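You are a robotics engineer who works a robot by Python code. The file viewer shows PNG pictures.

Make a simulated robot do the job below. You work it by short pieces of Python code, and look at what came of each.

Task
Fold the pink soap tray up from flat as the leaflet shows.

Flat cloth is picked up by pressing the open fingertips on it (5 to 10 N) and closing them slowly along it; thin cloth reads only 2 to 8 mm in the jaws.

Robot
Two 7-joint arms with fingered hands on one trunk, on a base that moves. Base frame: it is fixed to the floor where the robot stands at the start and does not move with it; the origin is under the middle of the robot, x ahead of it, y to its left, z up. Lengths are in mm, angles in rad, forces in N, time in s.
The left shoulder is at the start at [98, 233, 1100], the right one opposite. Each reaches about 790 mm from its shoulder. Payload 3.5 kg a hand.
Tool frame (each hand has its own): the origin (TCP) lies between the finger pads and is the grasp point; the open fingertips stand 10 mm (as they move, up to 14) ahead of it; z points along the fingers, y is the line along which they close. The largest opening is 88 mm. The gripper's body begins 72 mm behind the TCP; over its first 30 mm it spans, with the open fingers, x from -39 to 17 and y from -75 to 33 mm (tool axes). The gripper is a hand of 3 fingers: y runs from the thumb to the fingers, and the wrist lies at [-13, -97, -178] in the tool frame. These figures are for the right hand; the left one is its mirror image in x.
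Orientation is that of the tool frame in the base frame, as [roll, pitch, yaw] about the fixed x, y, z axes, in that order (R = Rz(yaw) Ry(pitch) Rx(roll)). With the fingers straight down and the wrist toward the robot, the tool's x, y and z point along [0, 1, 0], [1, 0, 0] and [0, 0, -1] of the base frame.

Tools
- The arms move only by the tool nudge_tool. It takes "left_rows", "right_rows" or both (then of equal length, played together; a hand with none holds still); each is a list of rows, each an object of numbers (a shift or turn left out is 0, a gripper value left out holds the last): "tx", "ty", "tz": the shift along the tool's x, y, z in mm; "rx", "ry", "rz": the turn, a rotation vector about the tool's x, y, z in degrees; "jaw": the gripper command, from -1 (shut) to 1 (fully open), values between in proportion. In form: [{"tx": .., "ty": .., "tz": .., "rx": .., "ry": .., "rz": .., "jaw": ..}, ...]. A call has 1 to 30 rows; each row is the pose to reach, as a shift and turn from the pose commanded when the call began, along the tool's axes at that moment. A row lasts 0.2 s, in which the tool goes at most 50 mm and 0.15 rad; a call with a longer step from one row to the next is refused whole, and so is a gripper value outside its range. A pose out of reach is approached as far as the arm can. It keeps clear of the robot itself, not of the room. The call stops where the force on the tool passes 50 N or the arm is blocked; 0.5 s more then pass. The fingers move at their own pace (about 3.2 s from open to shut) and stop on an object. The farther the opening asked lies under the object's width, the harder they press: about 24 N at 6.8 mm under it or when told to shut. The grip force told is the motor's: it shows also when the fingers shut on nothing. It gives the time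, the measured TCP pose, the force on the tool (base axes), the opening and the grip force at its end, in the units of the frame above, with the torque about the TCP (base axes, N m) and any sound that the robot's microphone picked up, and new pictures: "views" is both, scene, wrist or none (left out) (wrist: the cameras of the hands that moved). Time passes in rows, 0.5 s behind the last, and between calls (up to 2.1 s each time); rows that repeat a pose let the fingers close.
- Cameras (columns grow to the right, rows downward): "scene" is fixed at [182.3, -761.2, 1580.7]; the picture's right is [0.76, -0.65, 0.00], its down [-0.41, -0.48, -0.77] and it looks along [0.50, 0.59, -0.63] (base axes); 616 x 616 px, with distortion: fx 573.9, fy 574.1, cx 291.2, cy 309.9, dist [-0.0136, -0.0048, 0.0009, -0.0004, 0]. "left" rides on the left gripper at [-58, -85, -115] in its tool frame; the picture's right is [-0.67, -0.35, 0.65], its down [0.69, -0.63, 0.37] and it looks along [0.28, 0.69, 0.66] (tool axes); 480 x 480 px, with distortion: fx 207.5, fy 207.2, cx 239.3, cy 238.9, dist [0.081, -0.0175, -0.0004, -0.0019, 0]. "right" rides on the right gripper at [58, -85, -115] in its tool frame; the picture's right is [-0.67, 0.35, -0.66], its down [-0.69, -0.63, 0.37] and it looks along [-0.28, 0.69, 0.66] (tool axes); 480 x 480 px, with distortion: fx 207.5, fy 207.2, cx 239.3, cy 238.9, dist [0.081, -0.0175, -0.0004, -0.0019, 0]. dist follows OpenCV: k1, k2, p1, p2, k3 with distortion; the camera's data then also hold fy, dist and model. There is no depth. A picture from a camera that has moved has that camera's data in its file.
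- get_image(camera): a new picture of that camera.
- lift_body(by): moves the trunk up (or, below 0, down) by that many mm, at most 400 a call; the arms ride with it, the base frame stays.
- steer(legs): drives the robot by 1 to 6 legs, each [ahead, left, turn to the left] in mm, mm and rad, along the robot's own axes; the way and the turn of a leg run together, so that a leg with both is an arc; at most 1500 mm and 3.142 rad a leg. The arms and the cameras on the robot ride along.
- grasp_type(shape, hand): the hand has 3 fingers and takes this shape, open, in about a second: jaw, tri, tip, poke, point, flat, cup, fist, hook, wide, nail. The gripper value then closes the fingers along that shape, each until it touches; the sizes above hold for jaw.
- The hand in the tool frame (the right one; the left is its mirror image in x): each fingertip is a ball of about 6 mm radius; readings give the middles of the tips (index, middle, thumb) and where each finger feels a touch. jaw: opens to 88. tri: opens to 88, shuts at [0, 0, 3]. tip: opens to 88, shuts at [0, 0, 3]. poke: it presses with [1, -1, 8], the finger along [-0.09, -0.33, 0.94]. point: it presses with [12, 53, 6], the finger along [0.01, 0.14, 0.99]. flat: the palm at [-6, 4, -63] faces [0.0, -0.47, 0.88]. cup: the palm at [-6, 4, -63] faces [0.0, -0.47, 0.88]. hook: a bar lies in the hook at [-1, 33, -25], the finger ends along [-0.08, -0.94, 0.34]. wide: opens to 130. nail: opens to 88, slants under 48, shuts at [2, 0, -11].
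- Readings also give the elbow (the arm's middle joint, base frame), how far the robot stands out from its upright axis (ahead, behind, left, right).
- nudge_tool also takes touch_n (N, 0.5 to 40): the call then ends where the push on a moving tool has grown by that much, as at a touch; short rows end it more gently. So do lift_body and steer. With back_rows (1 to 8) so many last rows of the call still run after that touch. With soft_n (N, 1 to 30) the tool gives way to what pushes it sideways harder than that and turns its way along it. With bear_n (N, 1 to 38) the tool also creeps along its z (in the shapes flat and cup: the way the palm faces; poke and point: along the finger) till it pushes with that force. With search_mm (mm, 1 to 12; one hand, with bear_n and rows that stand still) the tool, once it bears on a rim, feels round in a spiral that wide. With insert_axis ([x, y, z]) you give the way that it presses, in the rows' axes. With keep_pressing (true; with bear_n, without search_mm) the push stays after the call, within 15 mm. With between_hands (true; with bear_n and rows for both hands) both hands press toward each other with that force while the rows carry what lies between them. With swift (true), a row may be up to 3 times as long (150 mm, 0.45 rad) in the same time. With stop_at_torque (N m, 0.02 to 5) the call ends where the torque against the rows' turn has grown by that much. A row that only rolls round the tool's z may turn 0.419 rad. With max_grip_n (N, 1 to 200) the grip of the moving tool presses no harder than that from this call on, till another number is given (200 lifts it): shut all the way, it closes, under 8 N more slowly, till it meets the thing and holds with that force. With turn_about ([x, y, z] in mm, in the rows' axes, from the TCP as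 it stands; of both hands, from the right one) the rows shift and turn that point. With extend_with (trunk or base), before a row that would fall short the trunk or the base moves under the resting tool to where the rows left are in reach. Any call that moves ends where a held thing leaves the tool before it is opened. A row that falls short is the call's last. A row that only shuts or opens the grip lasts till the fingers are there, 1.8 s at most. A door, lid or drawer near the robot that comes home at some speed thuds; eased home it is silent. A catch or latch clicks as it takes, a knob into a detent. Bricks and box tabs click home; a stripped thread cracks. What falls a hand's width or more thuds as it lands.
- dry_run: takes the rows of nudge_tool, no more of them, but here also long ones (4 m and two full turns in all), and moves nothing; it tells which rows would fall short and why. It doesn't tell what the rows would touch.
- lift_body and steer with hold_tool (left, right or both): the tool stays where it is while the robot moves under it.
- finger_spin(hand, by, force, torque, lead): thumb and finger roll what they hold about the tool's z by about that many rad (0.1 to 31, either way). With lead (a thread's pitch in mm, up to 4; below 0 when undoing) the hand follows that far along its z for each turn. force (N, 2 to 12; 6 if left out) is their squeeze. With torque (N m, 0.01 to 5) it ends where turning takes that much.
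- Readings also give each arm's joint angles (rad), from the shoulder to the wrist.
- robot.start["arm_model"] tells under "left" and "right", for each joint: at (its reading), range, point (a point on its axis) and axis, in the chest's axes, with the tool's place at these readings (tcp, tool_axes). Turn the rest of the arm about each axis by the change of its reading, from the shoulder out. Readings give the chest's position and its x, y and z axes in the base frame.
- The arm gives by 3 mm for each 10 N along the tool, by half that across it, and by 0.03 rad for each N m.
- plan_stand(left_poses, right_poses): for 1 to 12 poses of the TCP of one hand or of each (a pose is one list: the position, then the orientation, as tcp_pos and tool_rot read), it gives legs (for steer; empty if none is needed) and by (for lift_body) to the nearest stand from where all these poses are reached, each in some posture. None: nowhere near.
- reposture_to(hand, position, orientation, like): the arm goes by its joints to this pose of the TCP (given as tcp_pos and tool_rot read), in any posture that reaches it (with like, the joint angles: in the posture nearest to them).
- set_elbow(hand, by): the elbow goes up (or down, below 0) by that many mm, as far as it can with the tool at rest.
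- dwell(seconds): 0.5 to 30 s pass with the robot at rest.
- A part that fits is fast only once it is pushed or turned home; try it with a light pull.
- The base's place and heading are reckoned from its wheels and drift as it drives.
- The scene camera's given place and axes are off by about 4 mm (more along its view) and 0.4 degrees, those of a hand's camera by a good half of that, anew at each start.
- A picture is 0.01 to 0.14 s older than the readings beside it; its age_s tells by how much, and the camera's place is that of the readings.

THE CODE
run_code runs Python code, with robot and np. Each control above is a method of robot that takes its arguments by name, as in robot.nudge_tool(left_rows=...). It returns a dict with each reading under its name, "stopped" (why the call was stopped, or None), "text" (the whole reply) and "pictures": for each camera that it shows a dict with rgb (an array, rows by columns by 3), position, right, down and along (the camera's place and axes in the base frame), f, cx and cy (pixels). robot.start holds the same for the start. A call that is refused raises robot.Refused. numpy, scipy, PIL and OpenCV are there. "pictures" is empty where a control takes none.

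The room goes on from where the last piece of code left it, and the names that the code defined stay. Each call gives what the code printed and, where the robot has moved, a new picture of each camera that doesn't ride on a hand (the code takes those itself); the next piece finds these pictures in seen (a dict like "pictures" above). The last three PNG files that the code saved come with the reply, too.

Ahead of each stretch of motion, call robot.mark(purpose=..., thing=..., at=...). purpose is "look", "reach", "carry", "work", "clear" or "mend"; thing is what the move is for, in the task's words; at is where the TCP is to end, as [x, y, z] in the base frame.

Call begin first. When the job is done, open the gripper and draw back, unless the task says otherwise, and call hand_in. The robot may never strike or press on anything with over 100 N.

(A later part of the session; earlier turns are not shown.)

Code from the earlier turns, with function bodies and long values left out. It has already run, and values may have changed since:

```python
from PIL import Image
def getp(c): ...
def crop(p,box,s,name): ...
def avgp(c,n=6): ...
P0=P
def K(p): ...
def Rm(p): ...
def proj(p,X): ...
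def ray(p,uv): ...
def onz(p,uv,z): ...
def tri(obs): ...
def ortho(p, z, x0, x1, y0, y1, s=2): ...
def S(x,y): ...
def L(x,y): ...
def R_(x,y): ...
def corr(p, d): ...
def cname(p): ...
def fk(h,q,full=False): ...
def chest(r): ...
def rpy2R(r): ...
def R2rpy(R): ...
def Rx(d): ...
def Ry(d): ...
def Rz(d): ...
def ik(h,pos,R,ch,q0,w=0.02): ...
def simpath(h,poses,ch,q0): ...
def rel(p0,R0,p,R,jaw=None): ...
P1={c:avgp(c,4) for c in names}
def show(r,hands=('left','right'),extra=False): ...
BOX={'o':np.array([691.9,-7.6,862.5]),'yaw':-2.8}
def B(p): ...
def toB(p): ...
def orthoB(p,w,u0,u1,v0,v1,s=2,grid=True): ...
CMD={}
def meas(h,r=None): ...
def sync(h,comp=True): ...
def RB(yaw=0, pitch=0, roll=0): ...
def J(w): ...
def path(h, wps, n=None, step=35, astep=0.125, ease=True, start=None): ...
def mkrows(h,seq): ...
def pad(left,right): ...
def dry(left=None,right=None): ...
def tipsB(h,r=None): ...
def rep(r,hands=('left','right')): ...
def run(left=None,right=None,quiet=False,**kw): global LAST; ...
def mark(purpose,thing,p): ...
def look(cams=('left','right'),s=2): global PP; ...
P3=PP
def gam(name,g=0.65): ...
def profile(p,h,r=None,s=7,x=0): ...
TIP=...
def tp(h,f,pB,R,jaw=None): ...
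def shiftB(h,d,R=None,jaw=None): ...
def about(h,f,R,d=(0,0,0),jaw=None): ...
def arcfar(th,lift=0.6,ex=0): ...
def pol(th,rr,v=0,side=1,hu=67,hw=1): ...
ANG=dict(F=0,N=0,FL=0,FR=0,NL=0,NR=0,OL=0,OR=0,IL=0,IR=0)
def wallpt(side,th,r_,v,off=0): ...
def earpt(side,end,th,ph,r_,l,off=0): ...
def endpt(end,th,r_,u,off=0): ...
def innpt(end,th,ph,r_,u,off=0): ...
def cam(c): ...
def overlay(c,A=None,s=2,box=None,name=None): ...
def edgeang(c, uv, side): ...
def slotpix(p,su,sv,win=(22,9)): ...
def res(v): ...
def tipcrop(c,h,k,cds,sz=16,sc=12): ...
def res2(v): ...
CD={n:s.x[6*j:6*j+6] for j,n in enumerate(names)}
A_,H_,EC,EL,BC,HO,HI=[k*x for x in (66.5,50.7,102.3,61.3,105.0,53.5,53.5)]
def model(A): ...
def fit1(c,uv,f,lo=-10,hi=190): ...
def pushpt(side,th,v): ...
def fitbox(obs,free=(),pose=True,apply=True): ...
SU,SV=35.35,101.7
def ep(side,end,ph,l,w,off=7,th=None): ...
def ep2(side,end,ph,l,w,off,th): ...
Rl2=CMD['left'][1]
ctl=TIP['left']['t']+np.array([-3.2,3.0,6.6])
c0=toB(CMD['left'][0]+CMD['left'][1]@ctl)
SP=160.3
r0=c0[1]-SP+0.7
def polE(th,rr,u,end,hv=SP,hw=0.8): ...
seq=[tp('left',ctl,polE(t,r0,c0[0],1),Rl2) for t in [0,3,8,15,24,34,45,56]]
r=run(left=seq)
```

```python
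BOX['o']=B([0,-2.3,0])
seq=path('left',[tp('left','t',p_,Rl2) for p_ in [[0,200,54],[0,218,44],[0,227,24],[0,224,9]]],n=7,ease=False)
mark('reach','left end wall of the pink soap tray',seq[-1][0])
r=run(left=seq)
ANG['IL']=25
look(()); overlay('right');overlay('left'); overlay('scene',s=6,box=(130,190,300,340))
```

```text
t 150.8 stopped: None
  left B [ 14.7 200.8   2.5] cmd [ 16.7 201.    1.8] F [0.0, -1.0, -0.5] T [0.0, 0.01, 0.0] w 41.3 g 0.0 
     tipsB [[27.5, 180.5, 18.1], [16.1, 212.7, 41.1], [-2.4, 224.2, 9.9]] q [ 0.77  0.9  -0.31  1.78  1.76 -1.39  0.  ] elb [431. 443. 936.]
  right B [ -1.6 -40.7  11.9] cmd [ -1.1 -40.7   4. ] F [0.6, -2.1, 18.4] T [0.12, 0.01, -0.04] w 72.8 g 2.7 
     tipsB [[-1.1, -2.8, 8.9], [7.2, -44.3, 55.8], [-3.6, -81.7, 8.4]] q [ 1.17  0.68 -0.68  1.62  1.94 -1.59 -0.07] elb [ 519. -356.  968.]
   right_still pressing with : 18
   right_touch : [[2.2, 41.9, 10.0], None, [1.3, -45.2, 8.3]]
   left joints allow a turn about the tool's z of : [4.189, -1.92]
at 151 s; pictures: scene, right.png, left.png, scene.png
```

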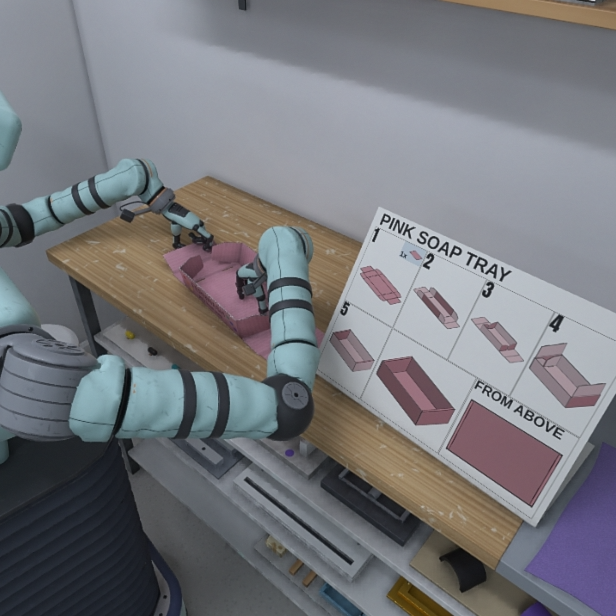

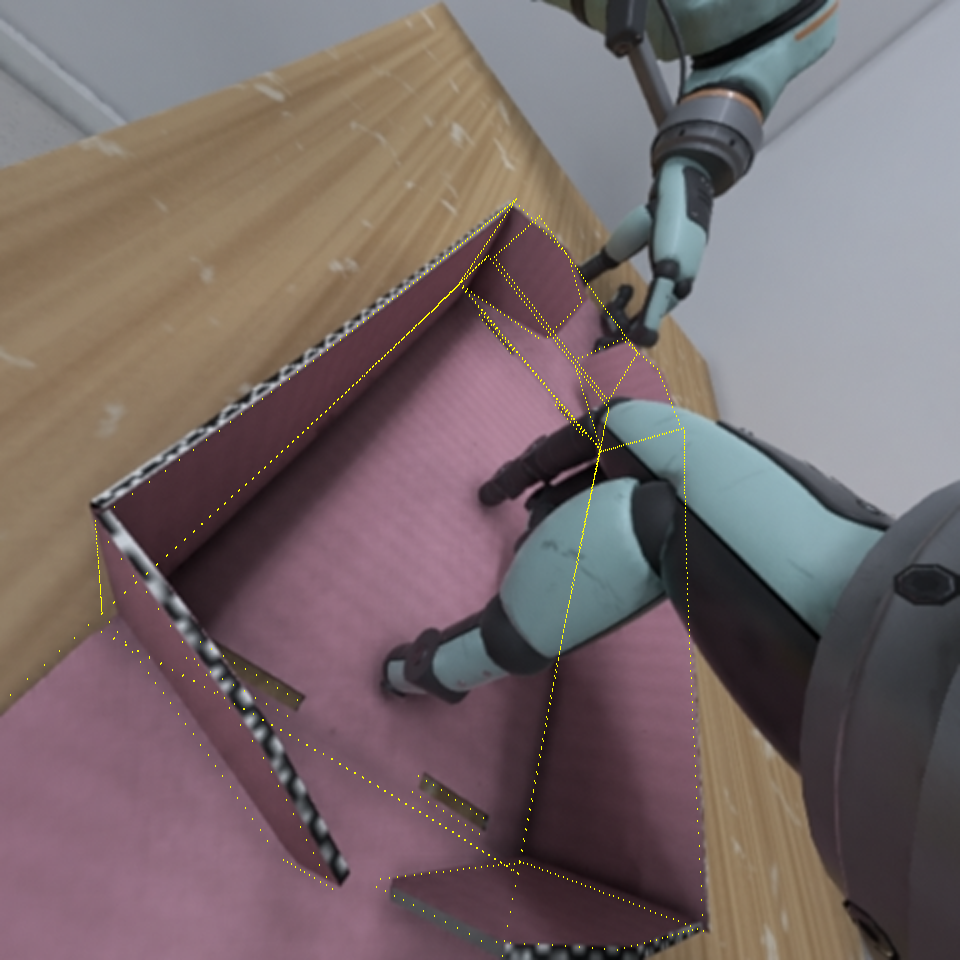

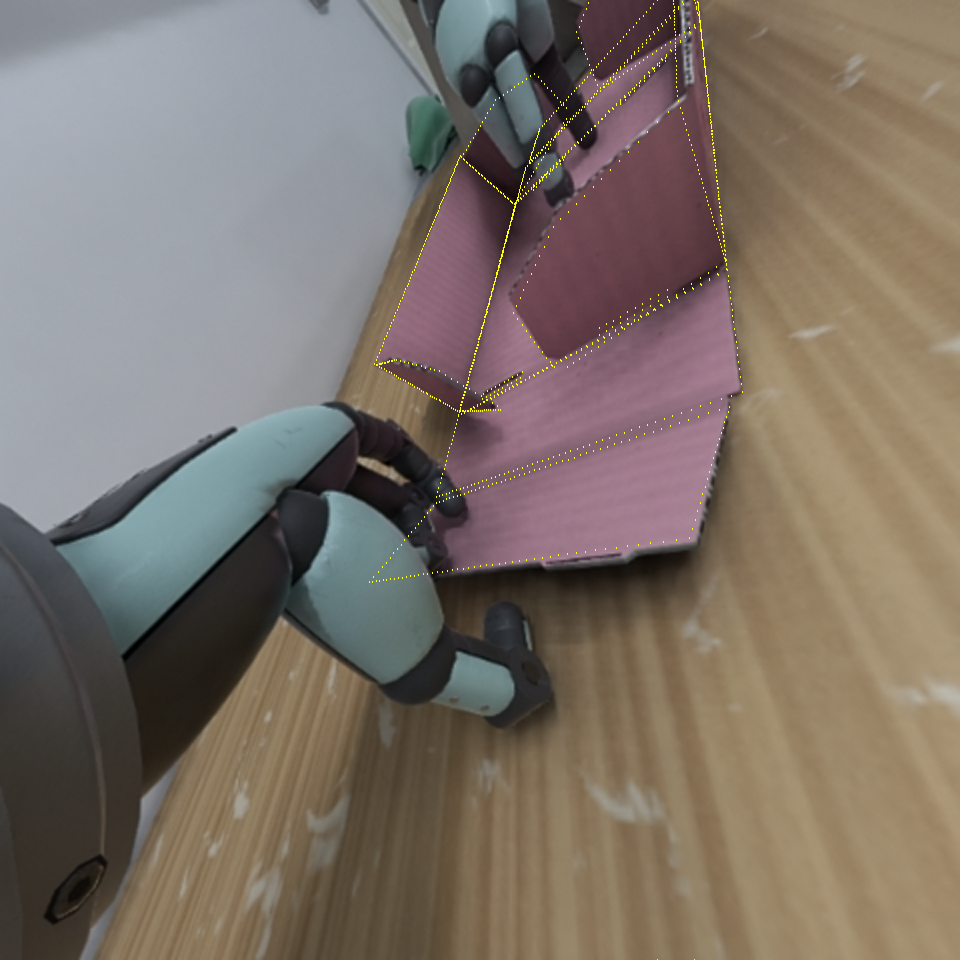

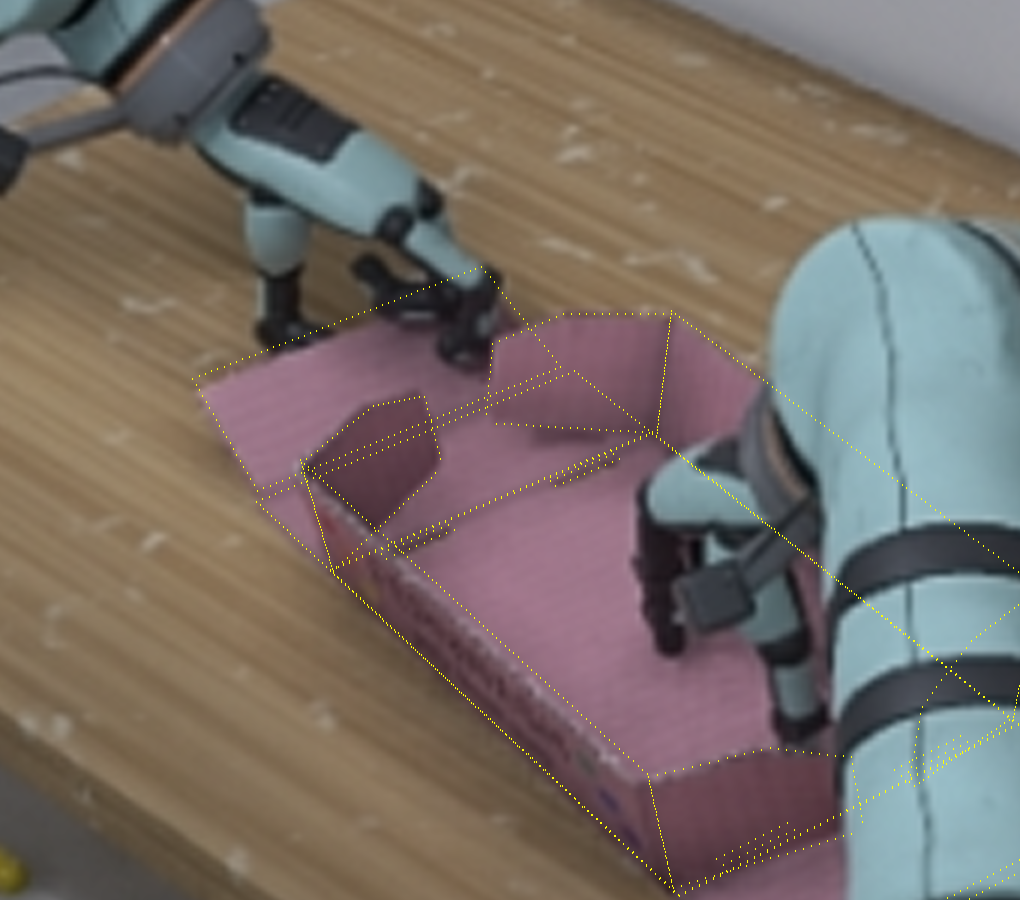

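```python
pts_=[([0,211,9],-55),([0,199,11],-55)]+[(polE(t,89,0,1,BC,1.2),np.interp(t,[25,90],[-55,-90])) for t in [14,23,32,41,50,59,68,77,86,94,100,103]]
seq=[tp('left','t',p_,RB(y_,10)) for p_,y_ in pts_]
d=dry(left=seq);print(d)
if 'every row' in d:
    mark('work','left end wall of the pink soap tray',seq[-1][0])
    r=run(left=seq)
    ANG.update(OL=88,IL=42,FL=88,NL=88)
    look(()); overlay('right');overlay('left'); overlay('scene',s=6,box=(130,170,300,340))
```

```text
every row is in reach
t 153.8 stopped: None
  left B [ 0.4 56.5 82.7] cmd [ 0.5 58.  80.7] F [0.3, 0.8, -0.3] T [0.01, -0.04, 0.06] w 40.7 g 0.0 
     tipsB [[-0.7, 32.5, 98.3], [8.4, 65.5, 121.3], [-1.2, 83.5, 88.7]] q [ 1.22  0.68 -0.54  1.56  2.18 -1.69 -0.17] elb [527. 354. 988.]
  right B [ -1.6 -40.9  11.9] cmd [ -1.1 -40.7   4. ] F [0.5, -0.8, 18.2] T [0.02, 0.05, -0.04] w 72.8 g 3.1 
     tipsB [[-1.1, -3.0, 8.9], [7.2, -44.5, 55.8], [-3.6, -81.9, 8.4]] q [ 1.17  0.68 -0.68  1.62  1.94 -1.59 -0.06] elb [ 519. -356.  968.]
   left_touch : [None, None, [3.3, -22.6, -5.0]]
   right_still pressing with : 18
   right_touch : [[2.0, 43.1, 9.1], None, [2.2, -45.9, 8.9]]
   left joints allow a turn about the tool's z of : [0.873, -3.142]
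at 154 s; pictures: scene, right.png, left.png, scene.png
```

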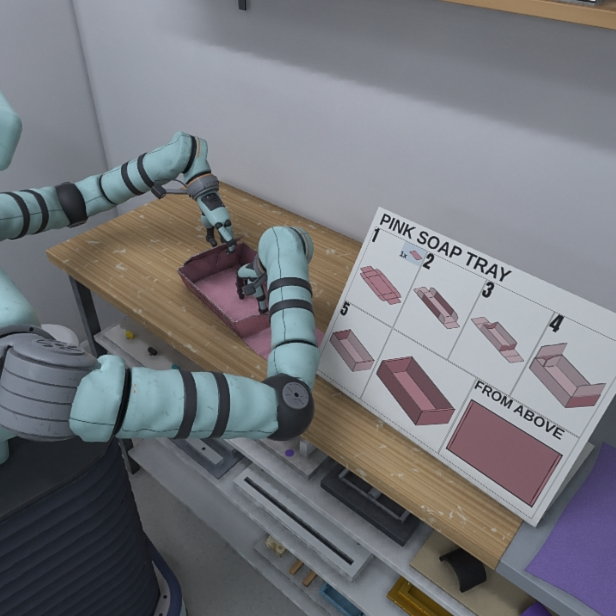

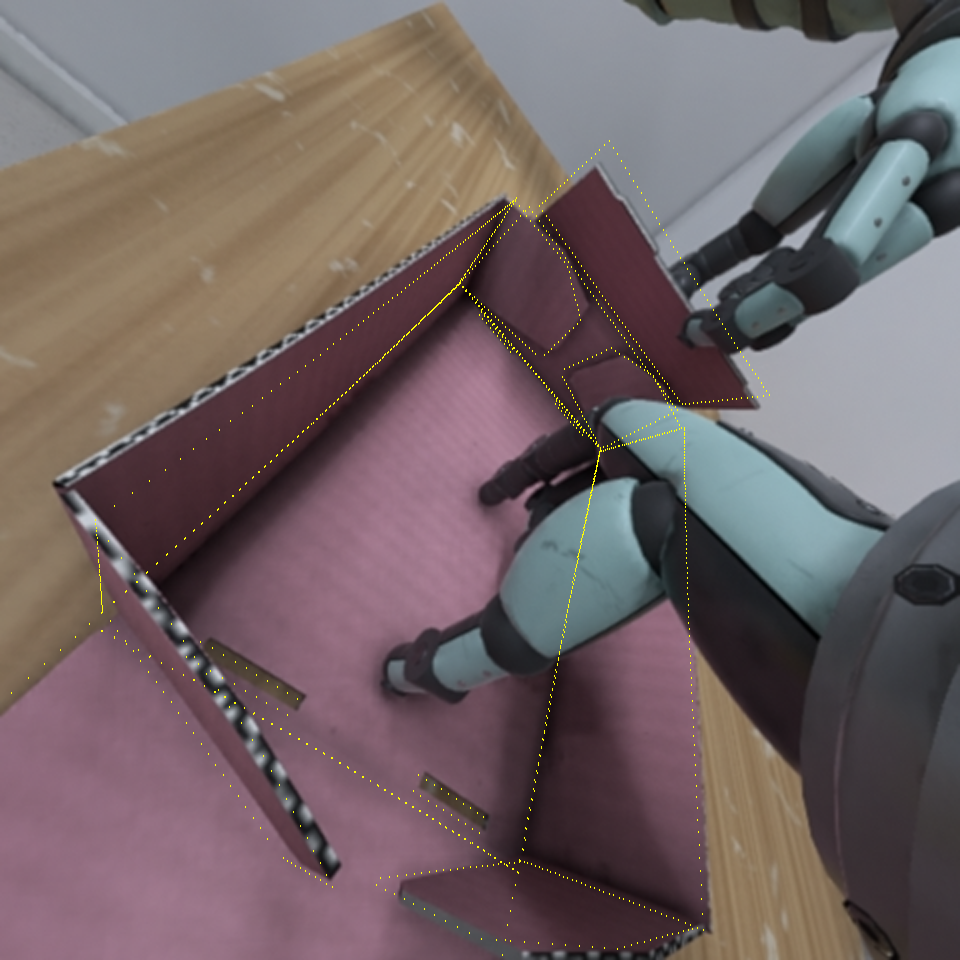

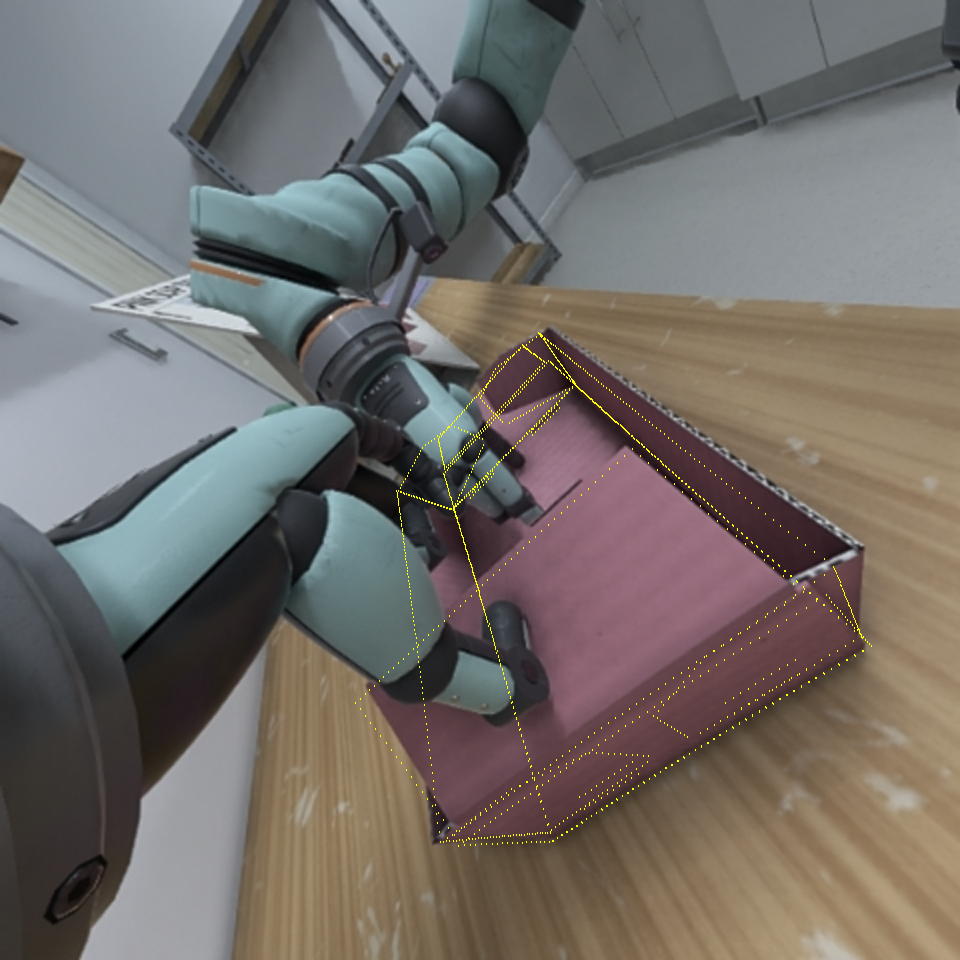

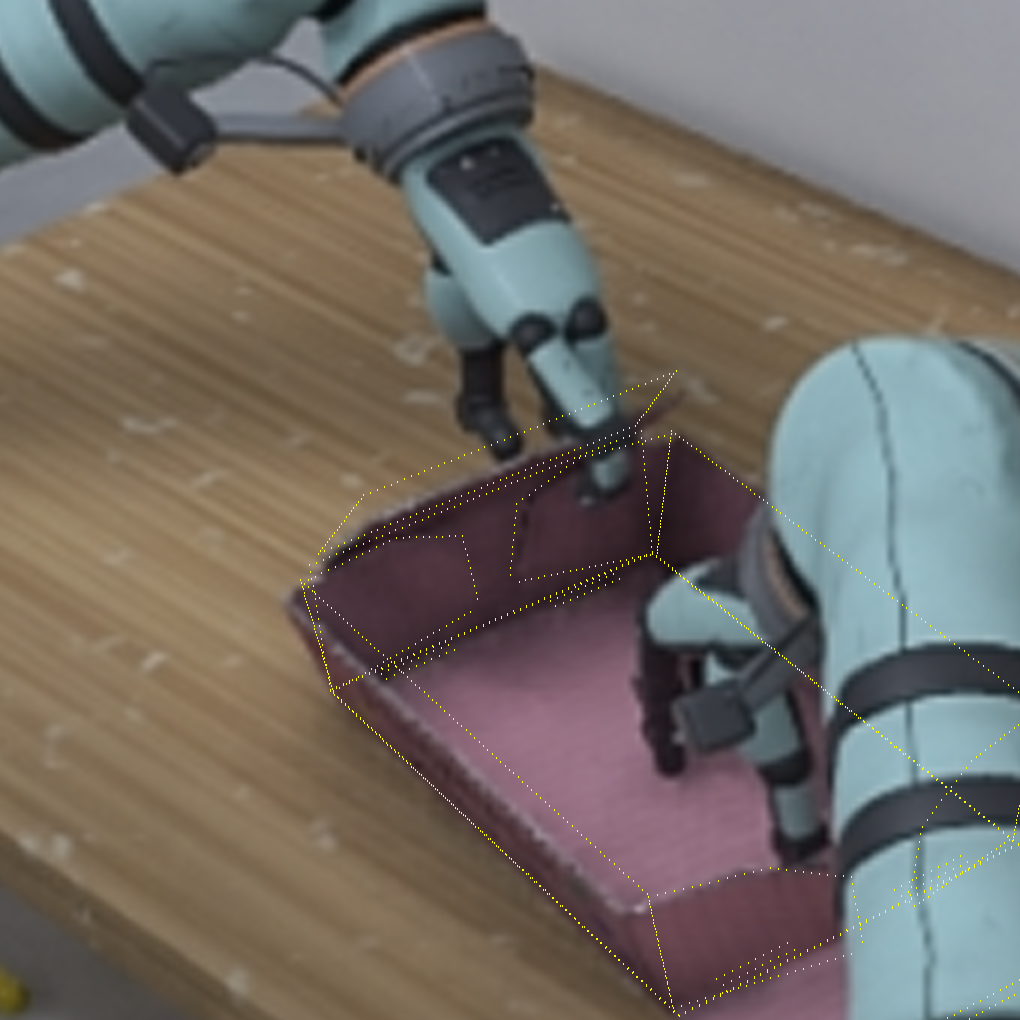

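```python
r=robot.dwell(seconds=3); LAST=r
ANG.update(OL=90,IL=50,N=77,F=76)
c1=onz(corr(P1['right'],CD['right']),np.array([534,710])/2-.25,862)+[2.1,0.1,0]
c2=onz(cam('scene'),[311,368.5],862)+[2.1,0.1,0]
c3=onz(corr(P3['right'],CD['right']),np.array([647,637])/2-.25,862)
print(toB(c1).round(1),toB(c2).round(1),toB(c3).round(1),toB([815,-240,1127]).round(), BOX)
for yaw_,u_ in [(55,-54),(50,-15),(45,-14)]:
    Rr=RB(yaw_,10); p,_,_=tp('right','t',[u_,-223,7],Rr)
    print(yaw_,u_,[toB(p+Rr@np.array(q)).round().tolist() for q in [(-8,-54,-17),(-8,-40,-17),(-7,-26,-12),(-24,-57,-60),(-39,-75,-85),(-39,-30,-85)]])
```

```text
[ -15.9 -246.5    2. ] [ -15.2 -244.1    2. ] [ 171.7 -219.     2. ] [ 124. -227.  267.] {'o': array([701.32097115,  -7.7381809 , 860.        ]), 'yaw': np.float64(-2.5820447528324917)}
55 -54 [[-63.0, -251.0, 7.0], [-55.0, -239.0, 9.0], [-47.0, -227.0, 7.0], [-56.0, -268.0, 49.0], [-56.0, -295.0, 70.0], [-31.0, -259.0, 78.0]]
50 -15 [[-26.0, -250.0, 7.0], [-17.0, -239.0, 9.0], [-9.0, -227.0, 7.0], [-21.0, -268.0, 49.0], [-23.0, -294.0, 70.0], [5.0, -261.0, 78.0]]
45 -14 [[-28.0, -249.0, 7.0], [-18.0, -239.0, 9.0], [-8.0, -228.0, 7.0], [-24.0, -267.0, 49.0], [-29.0, -293.0, 70.0], [3.0, -262.0, 78.0]]
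at 157 s; pictures: scene
```

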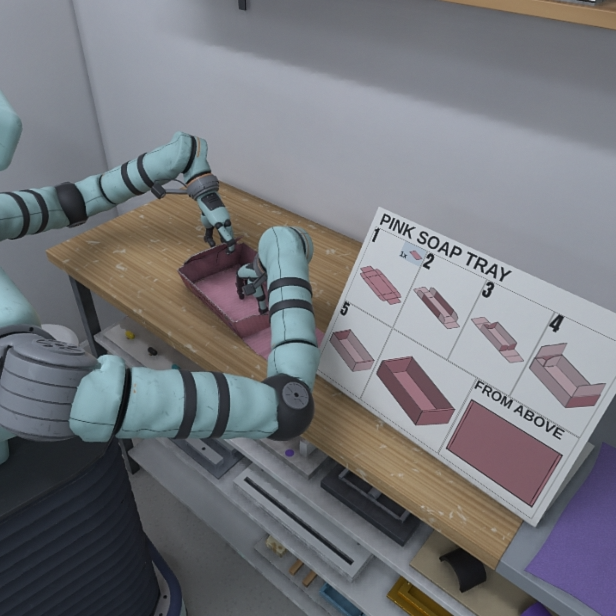

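```python
CMD['right']=(meas('right')[0]-[0,0,6],CMD['right'][1])
Rr=RB(55,10)
Rw=[(B([-2,-42,45]),CMD['right'][1]),(B([-8,-70,72]),RB(84,2),J(40)),tp('right','t',[-50,-210,66],RB(62,8),J(40)),tp('right','t',[-54,-223,32],Rr,J(40)),tp('right','t',[-54,-223,18],Rr,J(40))]
Rp=path('right',Rw,n=13)
Lw=[tp('left','t',[0,112,98],RB(-90,8)),tp('left','t',[-8,120,120],RB(-90,4)),(B([-20,72,116]),RB(-90,0))]
Lp=path('left',Lw,n=9)
d=dry(Lp,Rp);print(d)
if 'every row' in d:
    mark('reach','right end wall of the pink soap tray',Rp[-1][0])
    r=run(Lp,Rp,quiet=True)
    LAST=robot.grasp_type(shape='jaw',hand='left'); rep(LAST)
    ANG.update(OL=50,IL=30,FL=65,NL=72)
    look(()); overlay('right');overlay('left'); overlay('scene',s=5,box=(130,170,340,380))
```

```text
every row is in reach
t 159.1 stopped: None
  left B [ 0.5 78.  89.5] cmd [ 0.7 78.  89.1] F [0.1, 0.9, 0.5] T [0.0, 0.05, 0.03] w 81.4 g 0.0 
     tipsB [[-4.0, 28.7, 94.8], [9.3, 33.0, 93.8], [-0.5, 126.9, 80.3]] q [ 1.21  0.72 -0.51  1.58  2.22 -1.74 -0.15] elb [524. 365. 990.]
  right B [ -1.3 -46.9  49.6] cmd [ -1.4 -46.8  49.2] F [-0.8, 0.6, -0.8] T [0.04, 0.0, -0.04] w 12.7 g 23.6 
     tipsB [[-3.2, -36.6, 63.4], [5.6, -50.9, 96.2], [-3.4, -55.1, 64.8]] q [ 1.23  0.74 -0.67  1.67  2.01 -1.62  0.01] elb [ 524. -363.  995.]
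at 160 s; pictures: scene, right.png, left.png, scene.png
```

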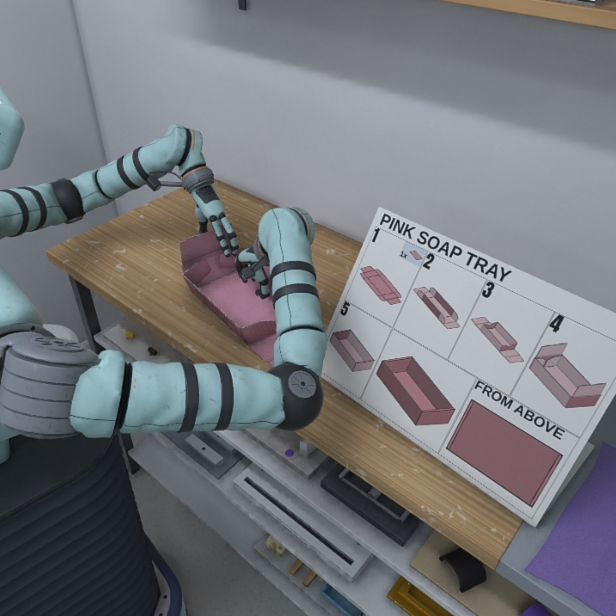

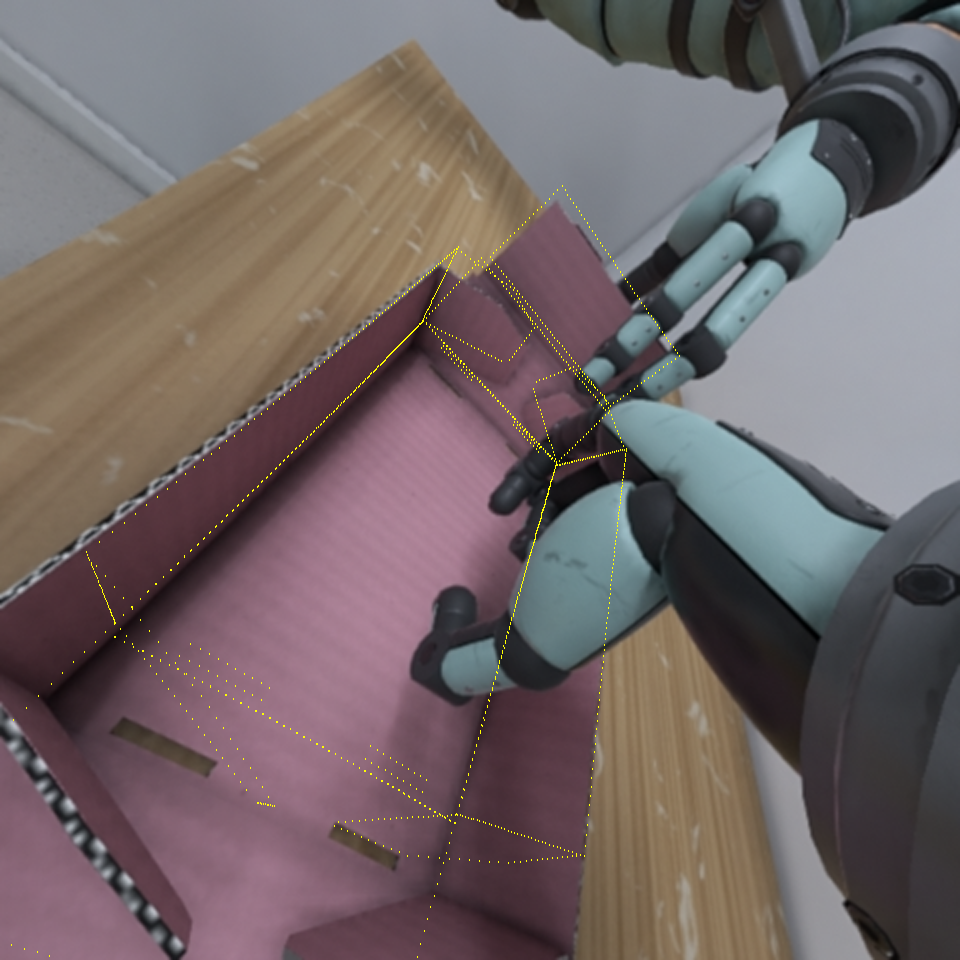

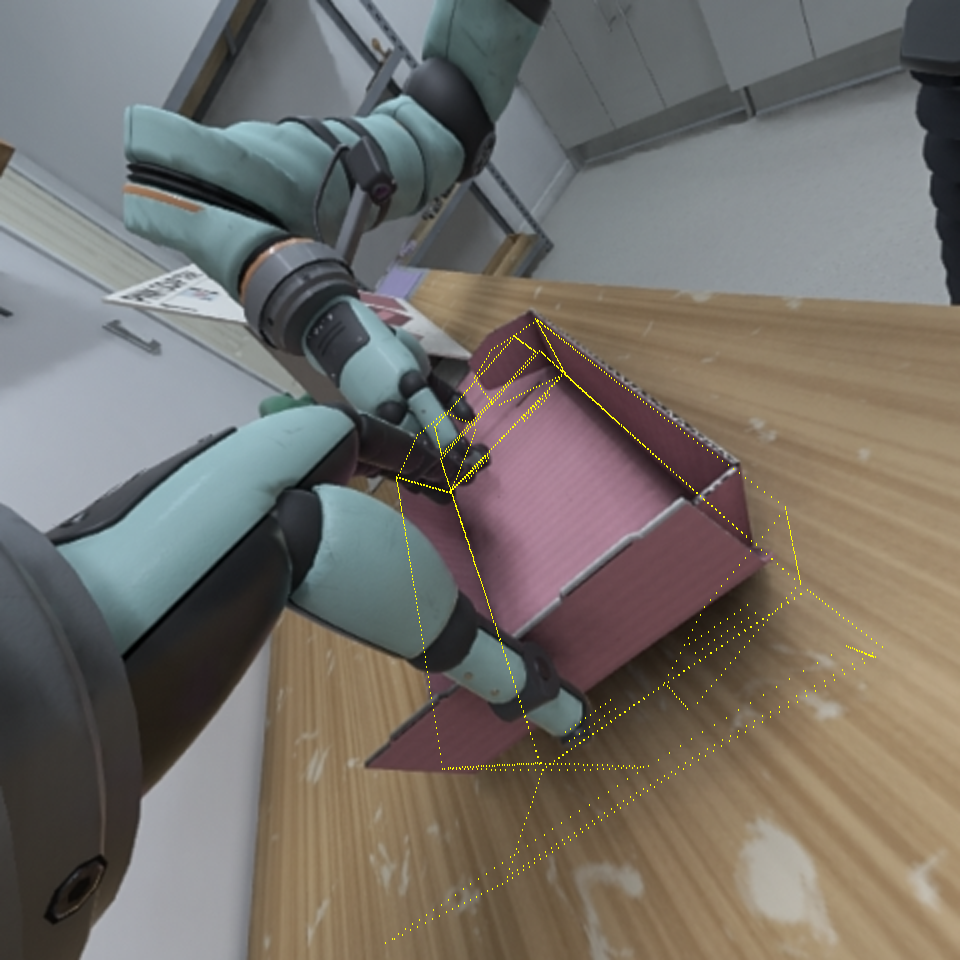

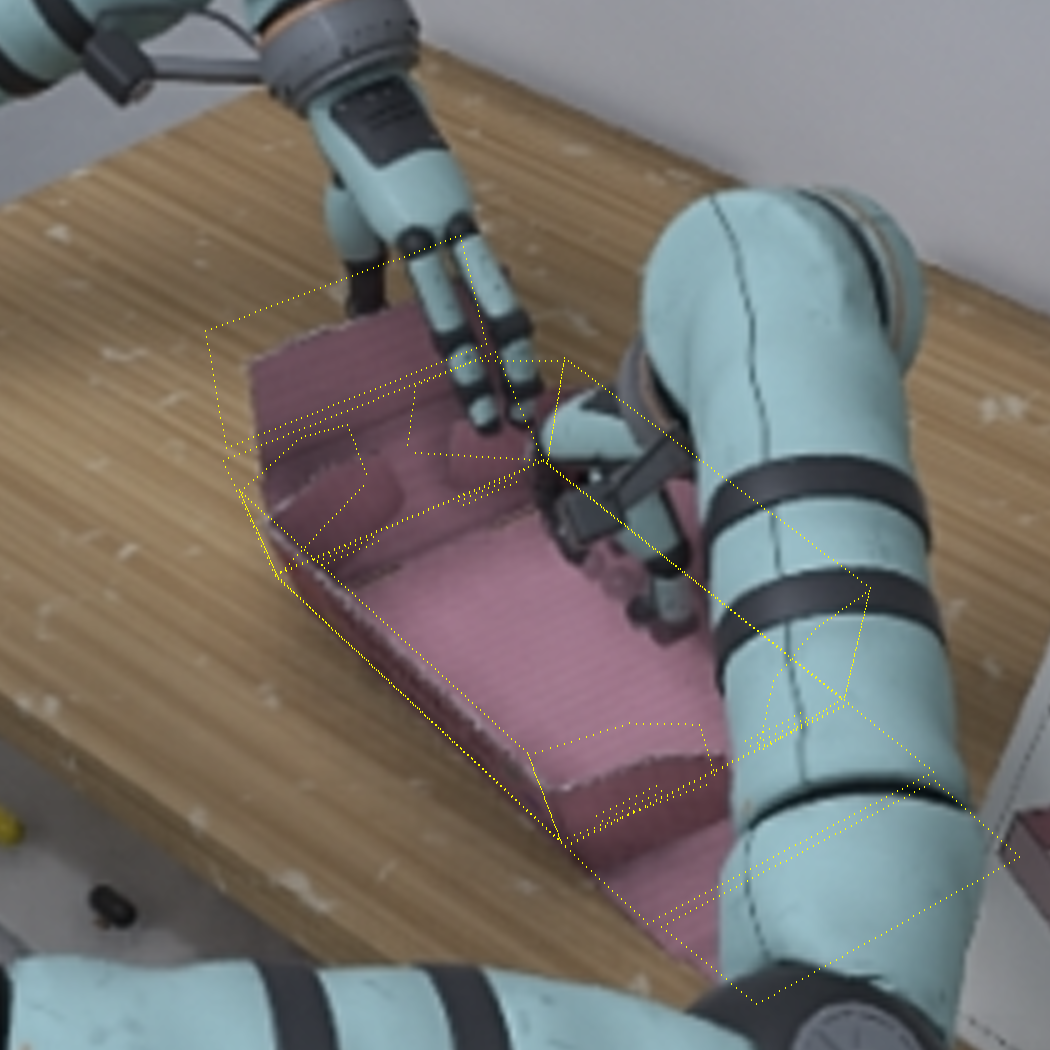

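```python
print(r['stopped']); print([l for l in r['text'].split('\n') if 'sound' in l or 'heard' in l or 'stop' in l])
fitbox([('right',(163,747),[-SU,-SV,1.7]),('right',(364,847),[SU,-SV,1.7]),('right',(461,395),[-21.5,SV,1.7]),('left',(517,404),[-21.5,-SV,1.7]),
 ('left',(739,465),lambda A:wallpt(-1,A['N'],H_,EC)),('left',(531,311),lambda A:wallpt(-1,A['N'],H_,-EC)),
 ('left',(769,560),lambda A:endpt(1,A['OL'],HO-1,-67)),('left',(687,499),lambda A:innpt(1,A['OL'],A['IL'],HI-2.2,-61)),('left',(365,767),lambda A:innpt(1,A['OL'],A['IL'],HI-2.2,61)),('right',(555,203),lambda A:innpt(1,A['OL'],A['IL'],HI-2.2,-61))],free=('N','OL','IL'))
print(toB(c1).round(1),toB(c3).round(1))
a=P0['scene']['rgb'].astype(int);b=PP['scene']['rgb'].astype(int)
Image.fromarray(np.clip(np.abs(a-b)*4,0,255).astype(np.uint8)).save('a.png')
overlay('right');overlay('left')
```

```text
stopped in row 3 (right hand): the held thing left the tool; the commanded pose is now the measured one
['stopped in row 3 (right hand): the held thing left the tool; the commanded pose is now the measured one']
shift [ -1.39 -21.18  -0.4 ] {'N': np.float64(74.3), 'OL': np.float64(60.1), 'IL': np.float64(27.0)} res [-0.7  1.2  0.1  0.9  0.1  0.5 -0.1  1.7  0.1  0.5 -0.6 -1.4  3.5 -0.4
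 -2.2  0.9 -1.8  0.5  2.6 -5.1]
[ -13.9 -225.4    2. ] [ 173.5 -196.6    2. ]
at 160 s; pictures: a.png, right.png, left.png
```

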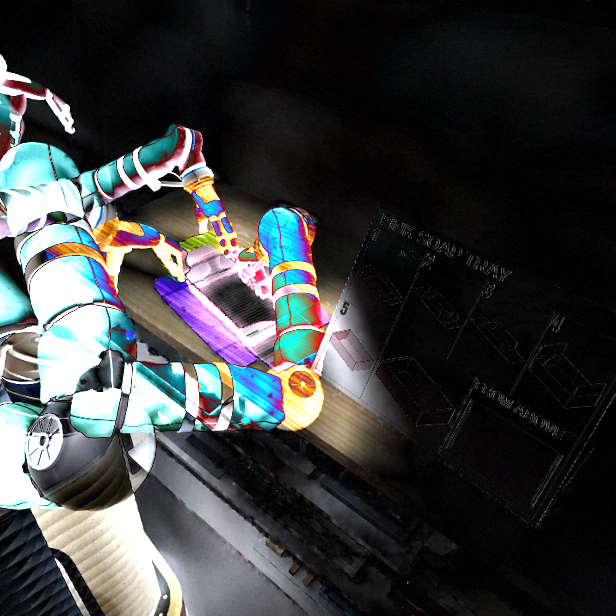

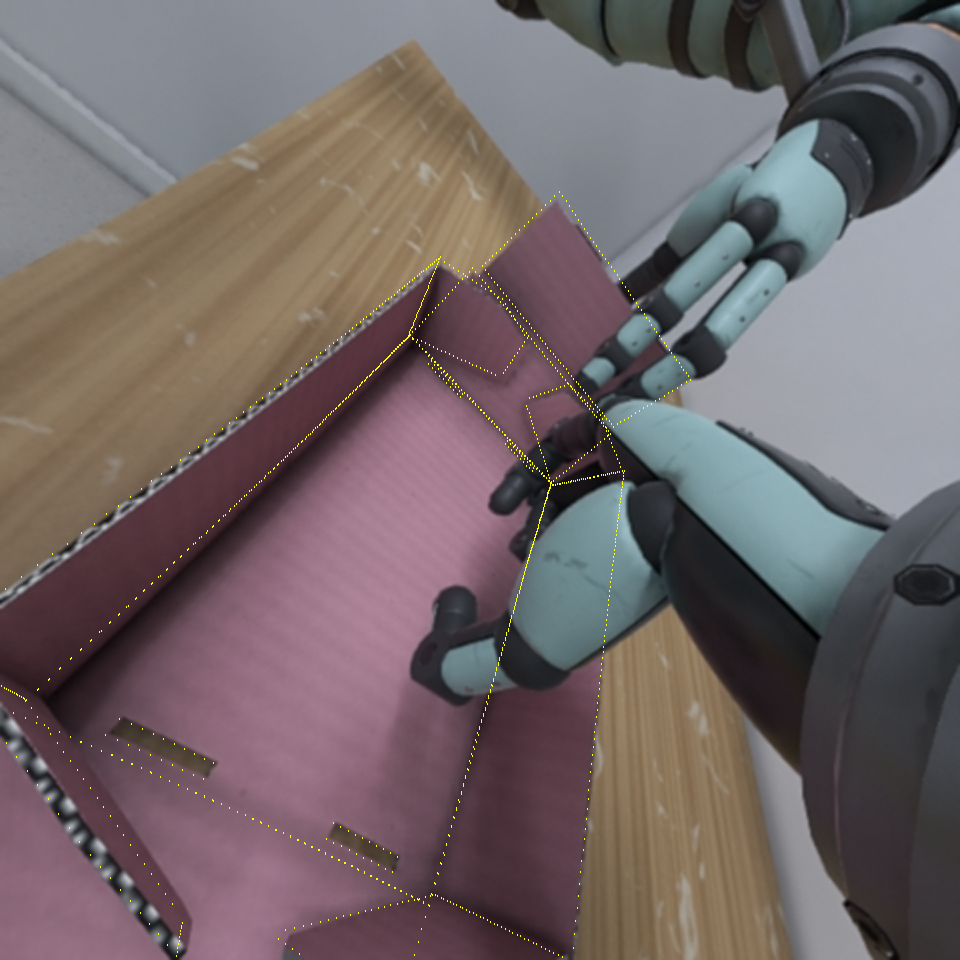

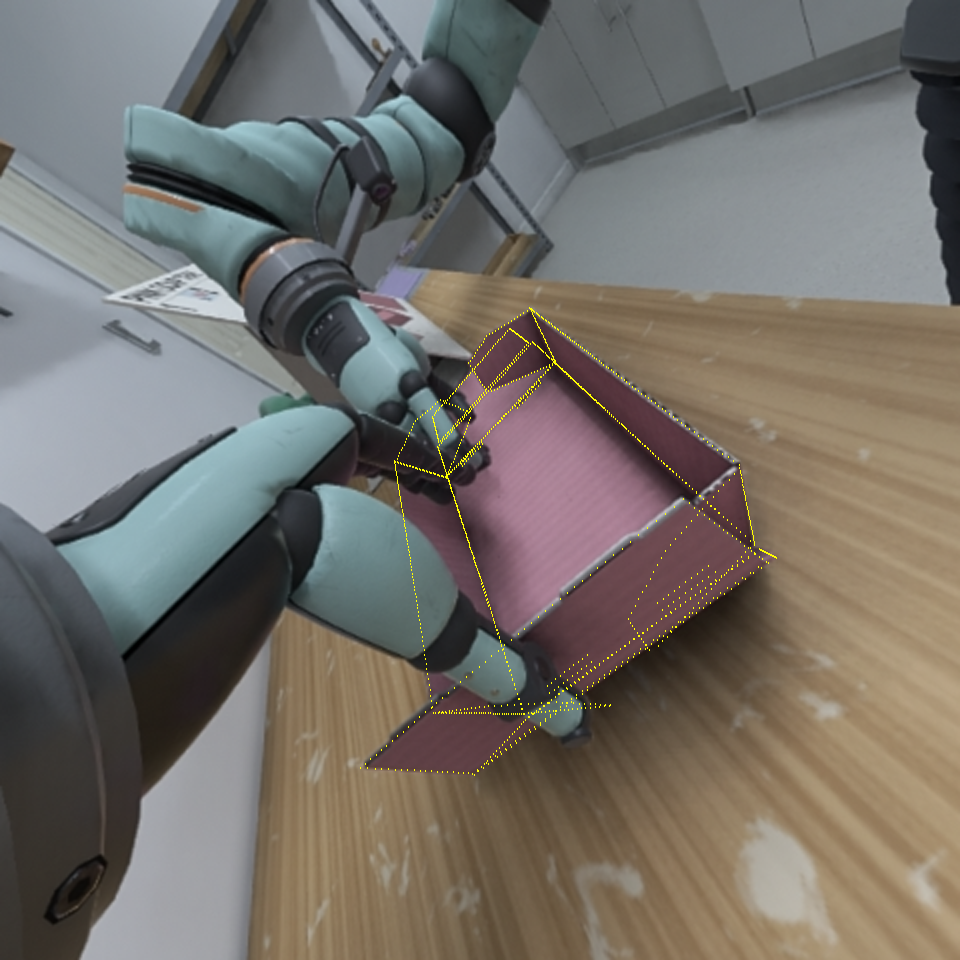

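```python
CMD['left']=meas('left');CMD['right']=meas('right')
Rw=[(B([-4,-45,68]),RB(84,2),J(40)),tp('right','t',[-54,-178,72],Rr,J(40))]
Rp=path('right',Rw,n=8)
Lw=[(B([0,103,118]),RB(-90,5)),(B([-12,70,120]),RB(-90,0),J(70)),(B([-28,42,85]),RB(-90,0),J(70)),(B([-30,40,18]),RB(-90,0),J(70))]
Lp=path('left',Lw,n=11)
d=dry(Lp,Rp);print(d)
if 'every row' in d:
    mark('mend','pink soap tray',B([-30,40,10]))
    r=run(Lp,Rp)
    if not r['stopped']:
        r=run(left=path('left',[(B([-30,40,5]),RB(-90))],n=3,ease=False),touch_n=2.5,quiet=True); rep(r,('left',))
        w=shiftB('left',[0,45,0]); mark('mend','pink soap tray',w[0])
        r=run(left=[CMD['left']]+path('left',[w],n=6),bear_n=5)
        BOX['o']=B([0,44,0])
    look(()); overlay('right');overlay('left')
```

```text
every row is in reach
t 163.1 stopped: None
  left B [-29.5  41.   18.2] cmd [-30.  40.  18.] F [0.7, 0.3, 0.3] T [-0.03, -0.01, 0.01] w 70.7 g 0.0 
     tipsB [[-34.4, -0.5, 15.3], [-19.8, 0.3, 15.2], [-29.2, 83.6, 15.2]] q [ 1.18  0.59 -0.68  1.66  1.96 -1.68 -0.04] elb [526. 332. 966.]
  right B [ -37.  -155.8   63.8] cmd [ -37.4 -154.9   64.5] F [0.3, 0.3, 0.4] T [0.0, -0.02, 0.01] w 40.1 g 0.2 
     tipsB [[-23.0, -136.9, 78.8], [-36.9, -168.1, 102.3], [-53.6, -179.2, 69.5]] q [ 0.74  1.18 -0.32  2.16  1.74 -1.28  0.38] elb [ 396. -490.  997.]
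   left joints allow a turn about the tool's z of : [1.222, -2.094]
   right joints allow a turn about the tool's z of : [1.571, -1.745]
t 164.2 stopped: stopped in row 3 (left hand): the force on the tool changed by as much as was asked; the commanded pose now lies on the row's line, as far along as the tool got
  left B [-30.   39.6  12.5] cmd [-30.   39.6  12.5] F [0.3, 0.3, 0.2] T [0.0, -0.03, 0.0] w 70.6 g 0.1 
     tipsB [[-34.9, -1.9, 9.7], [-20.3, -1.1, 9.5], [-29.8, 82.2, 9.4]] q [ 1.17  0.59 -0.69  1.66  1.95 -1.67 -0.05] elb [523. 327. 960.]
   left joints allow a turn about the tool's z of : [1.222, -2.094]
   stopped in row 3 (left hand) : the force on the tool changed by as much as was asked; the commanded pose now lies on the row's line, as far along as the tool got
t 166.1 stopped: None
  left B [-30.3  83.3  11.5] cmd [-30.2  83.5   9.4] F [-0.7, -1.9, 7.0] T [-0.28, -0.09, -0.01] w 65.4 g 0.1 
     tipsB [[-35.1, 41.7, 9.0], [-21.2, 43.7, 8.4], [-30.5, 123.7, 9.8]] q [ 1.12  0.69 -0.64  1.69  2.02 -1.68 -0.12] elb [510. 363. 960.]
  right B [ -37.3 -155.8   63.9] cmd [ -37.4 -154.9   64.5] F [0.4, -0.6, 0.2] T [-0.02, -0.01, 0.02] w 40.1 g 0.1 
     tipsB [[-23.3, -136.9, 78.9], [-37.2, -168.1, 102.4], [-53.9, -179.2, 69.6]] q [ 0.74  1.17 -0.32  2.16  1.74 -1.28  0.38] elb [ 398. -491.  994.]
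   left_touch : [None, [8.1, 40.1, 10.4], None]
   left joints allow a turn about the tool's z of : [1.222, -2.094]
at 166 s; pictures: scene, right.png, left.png
```

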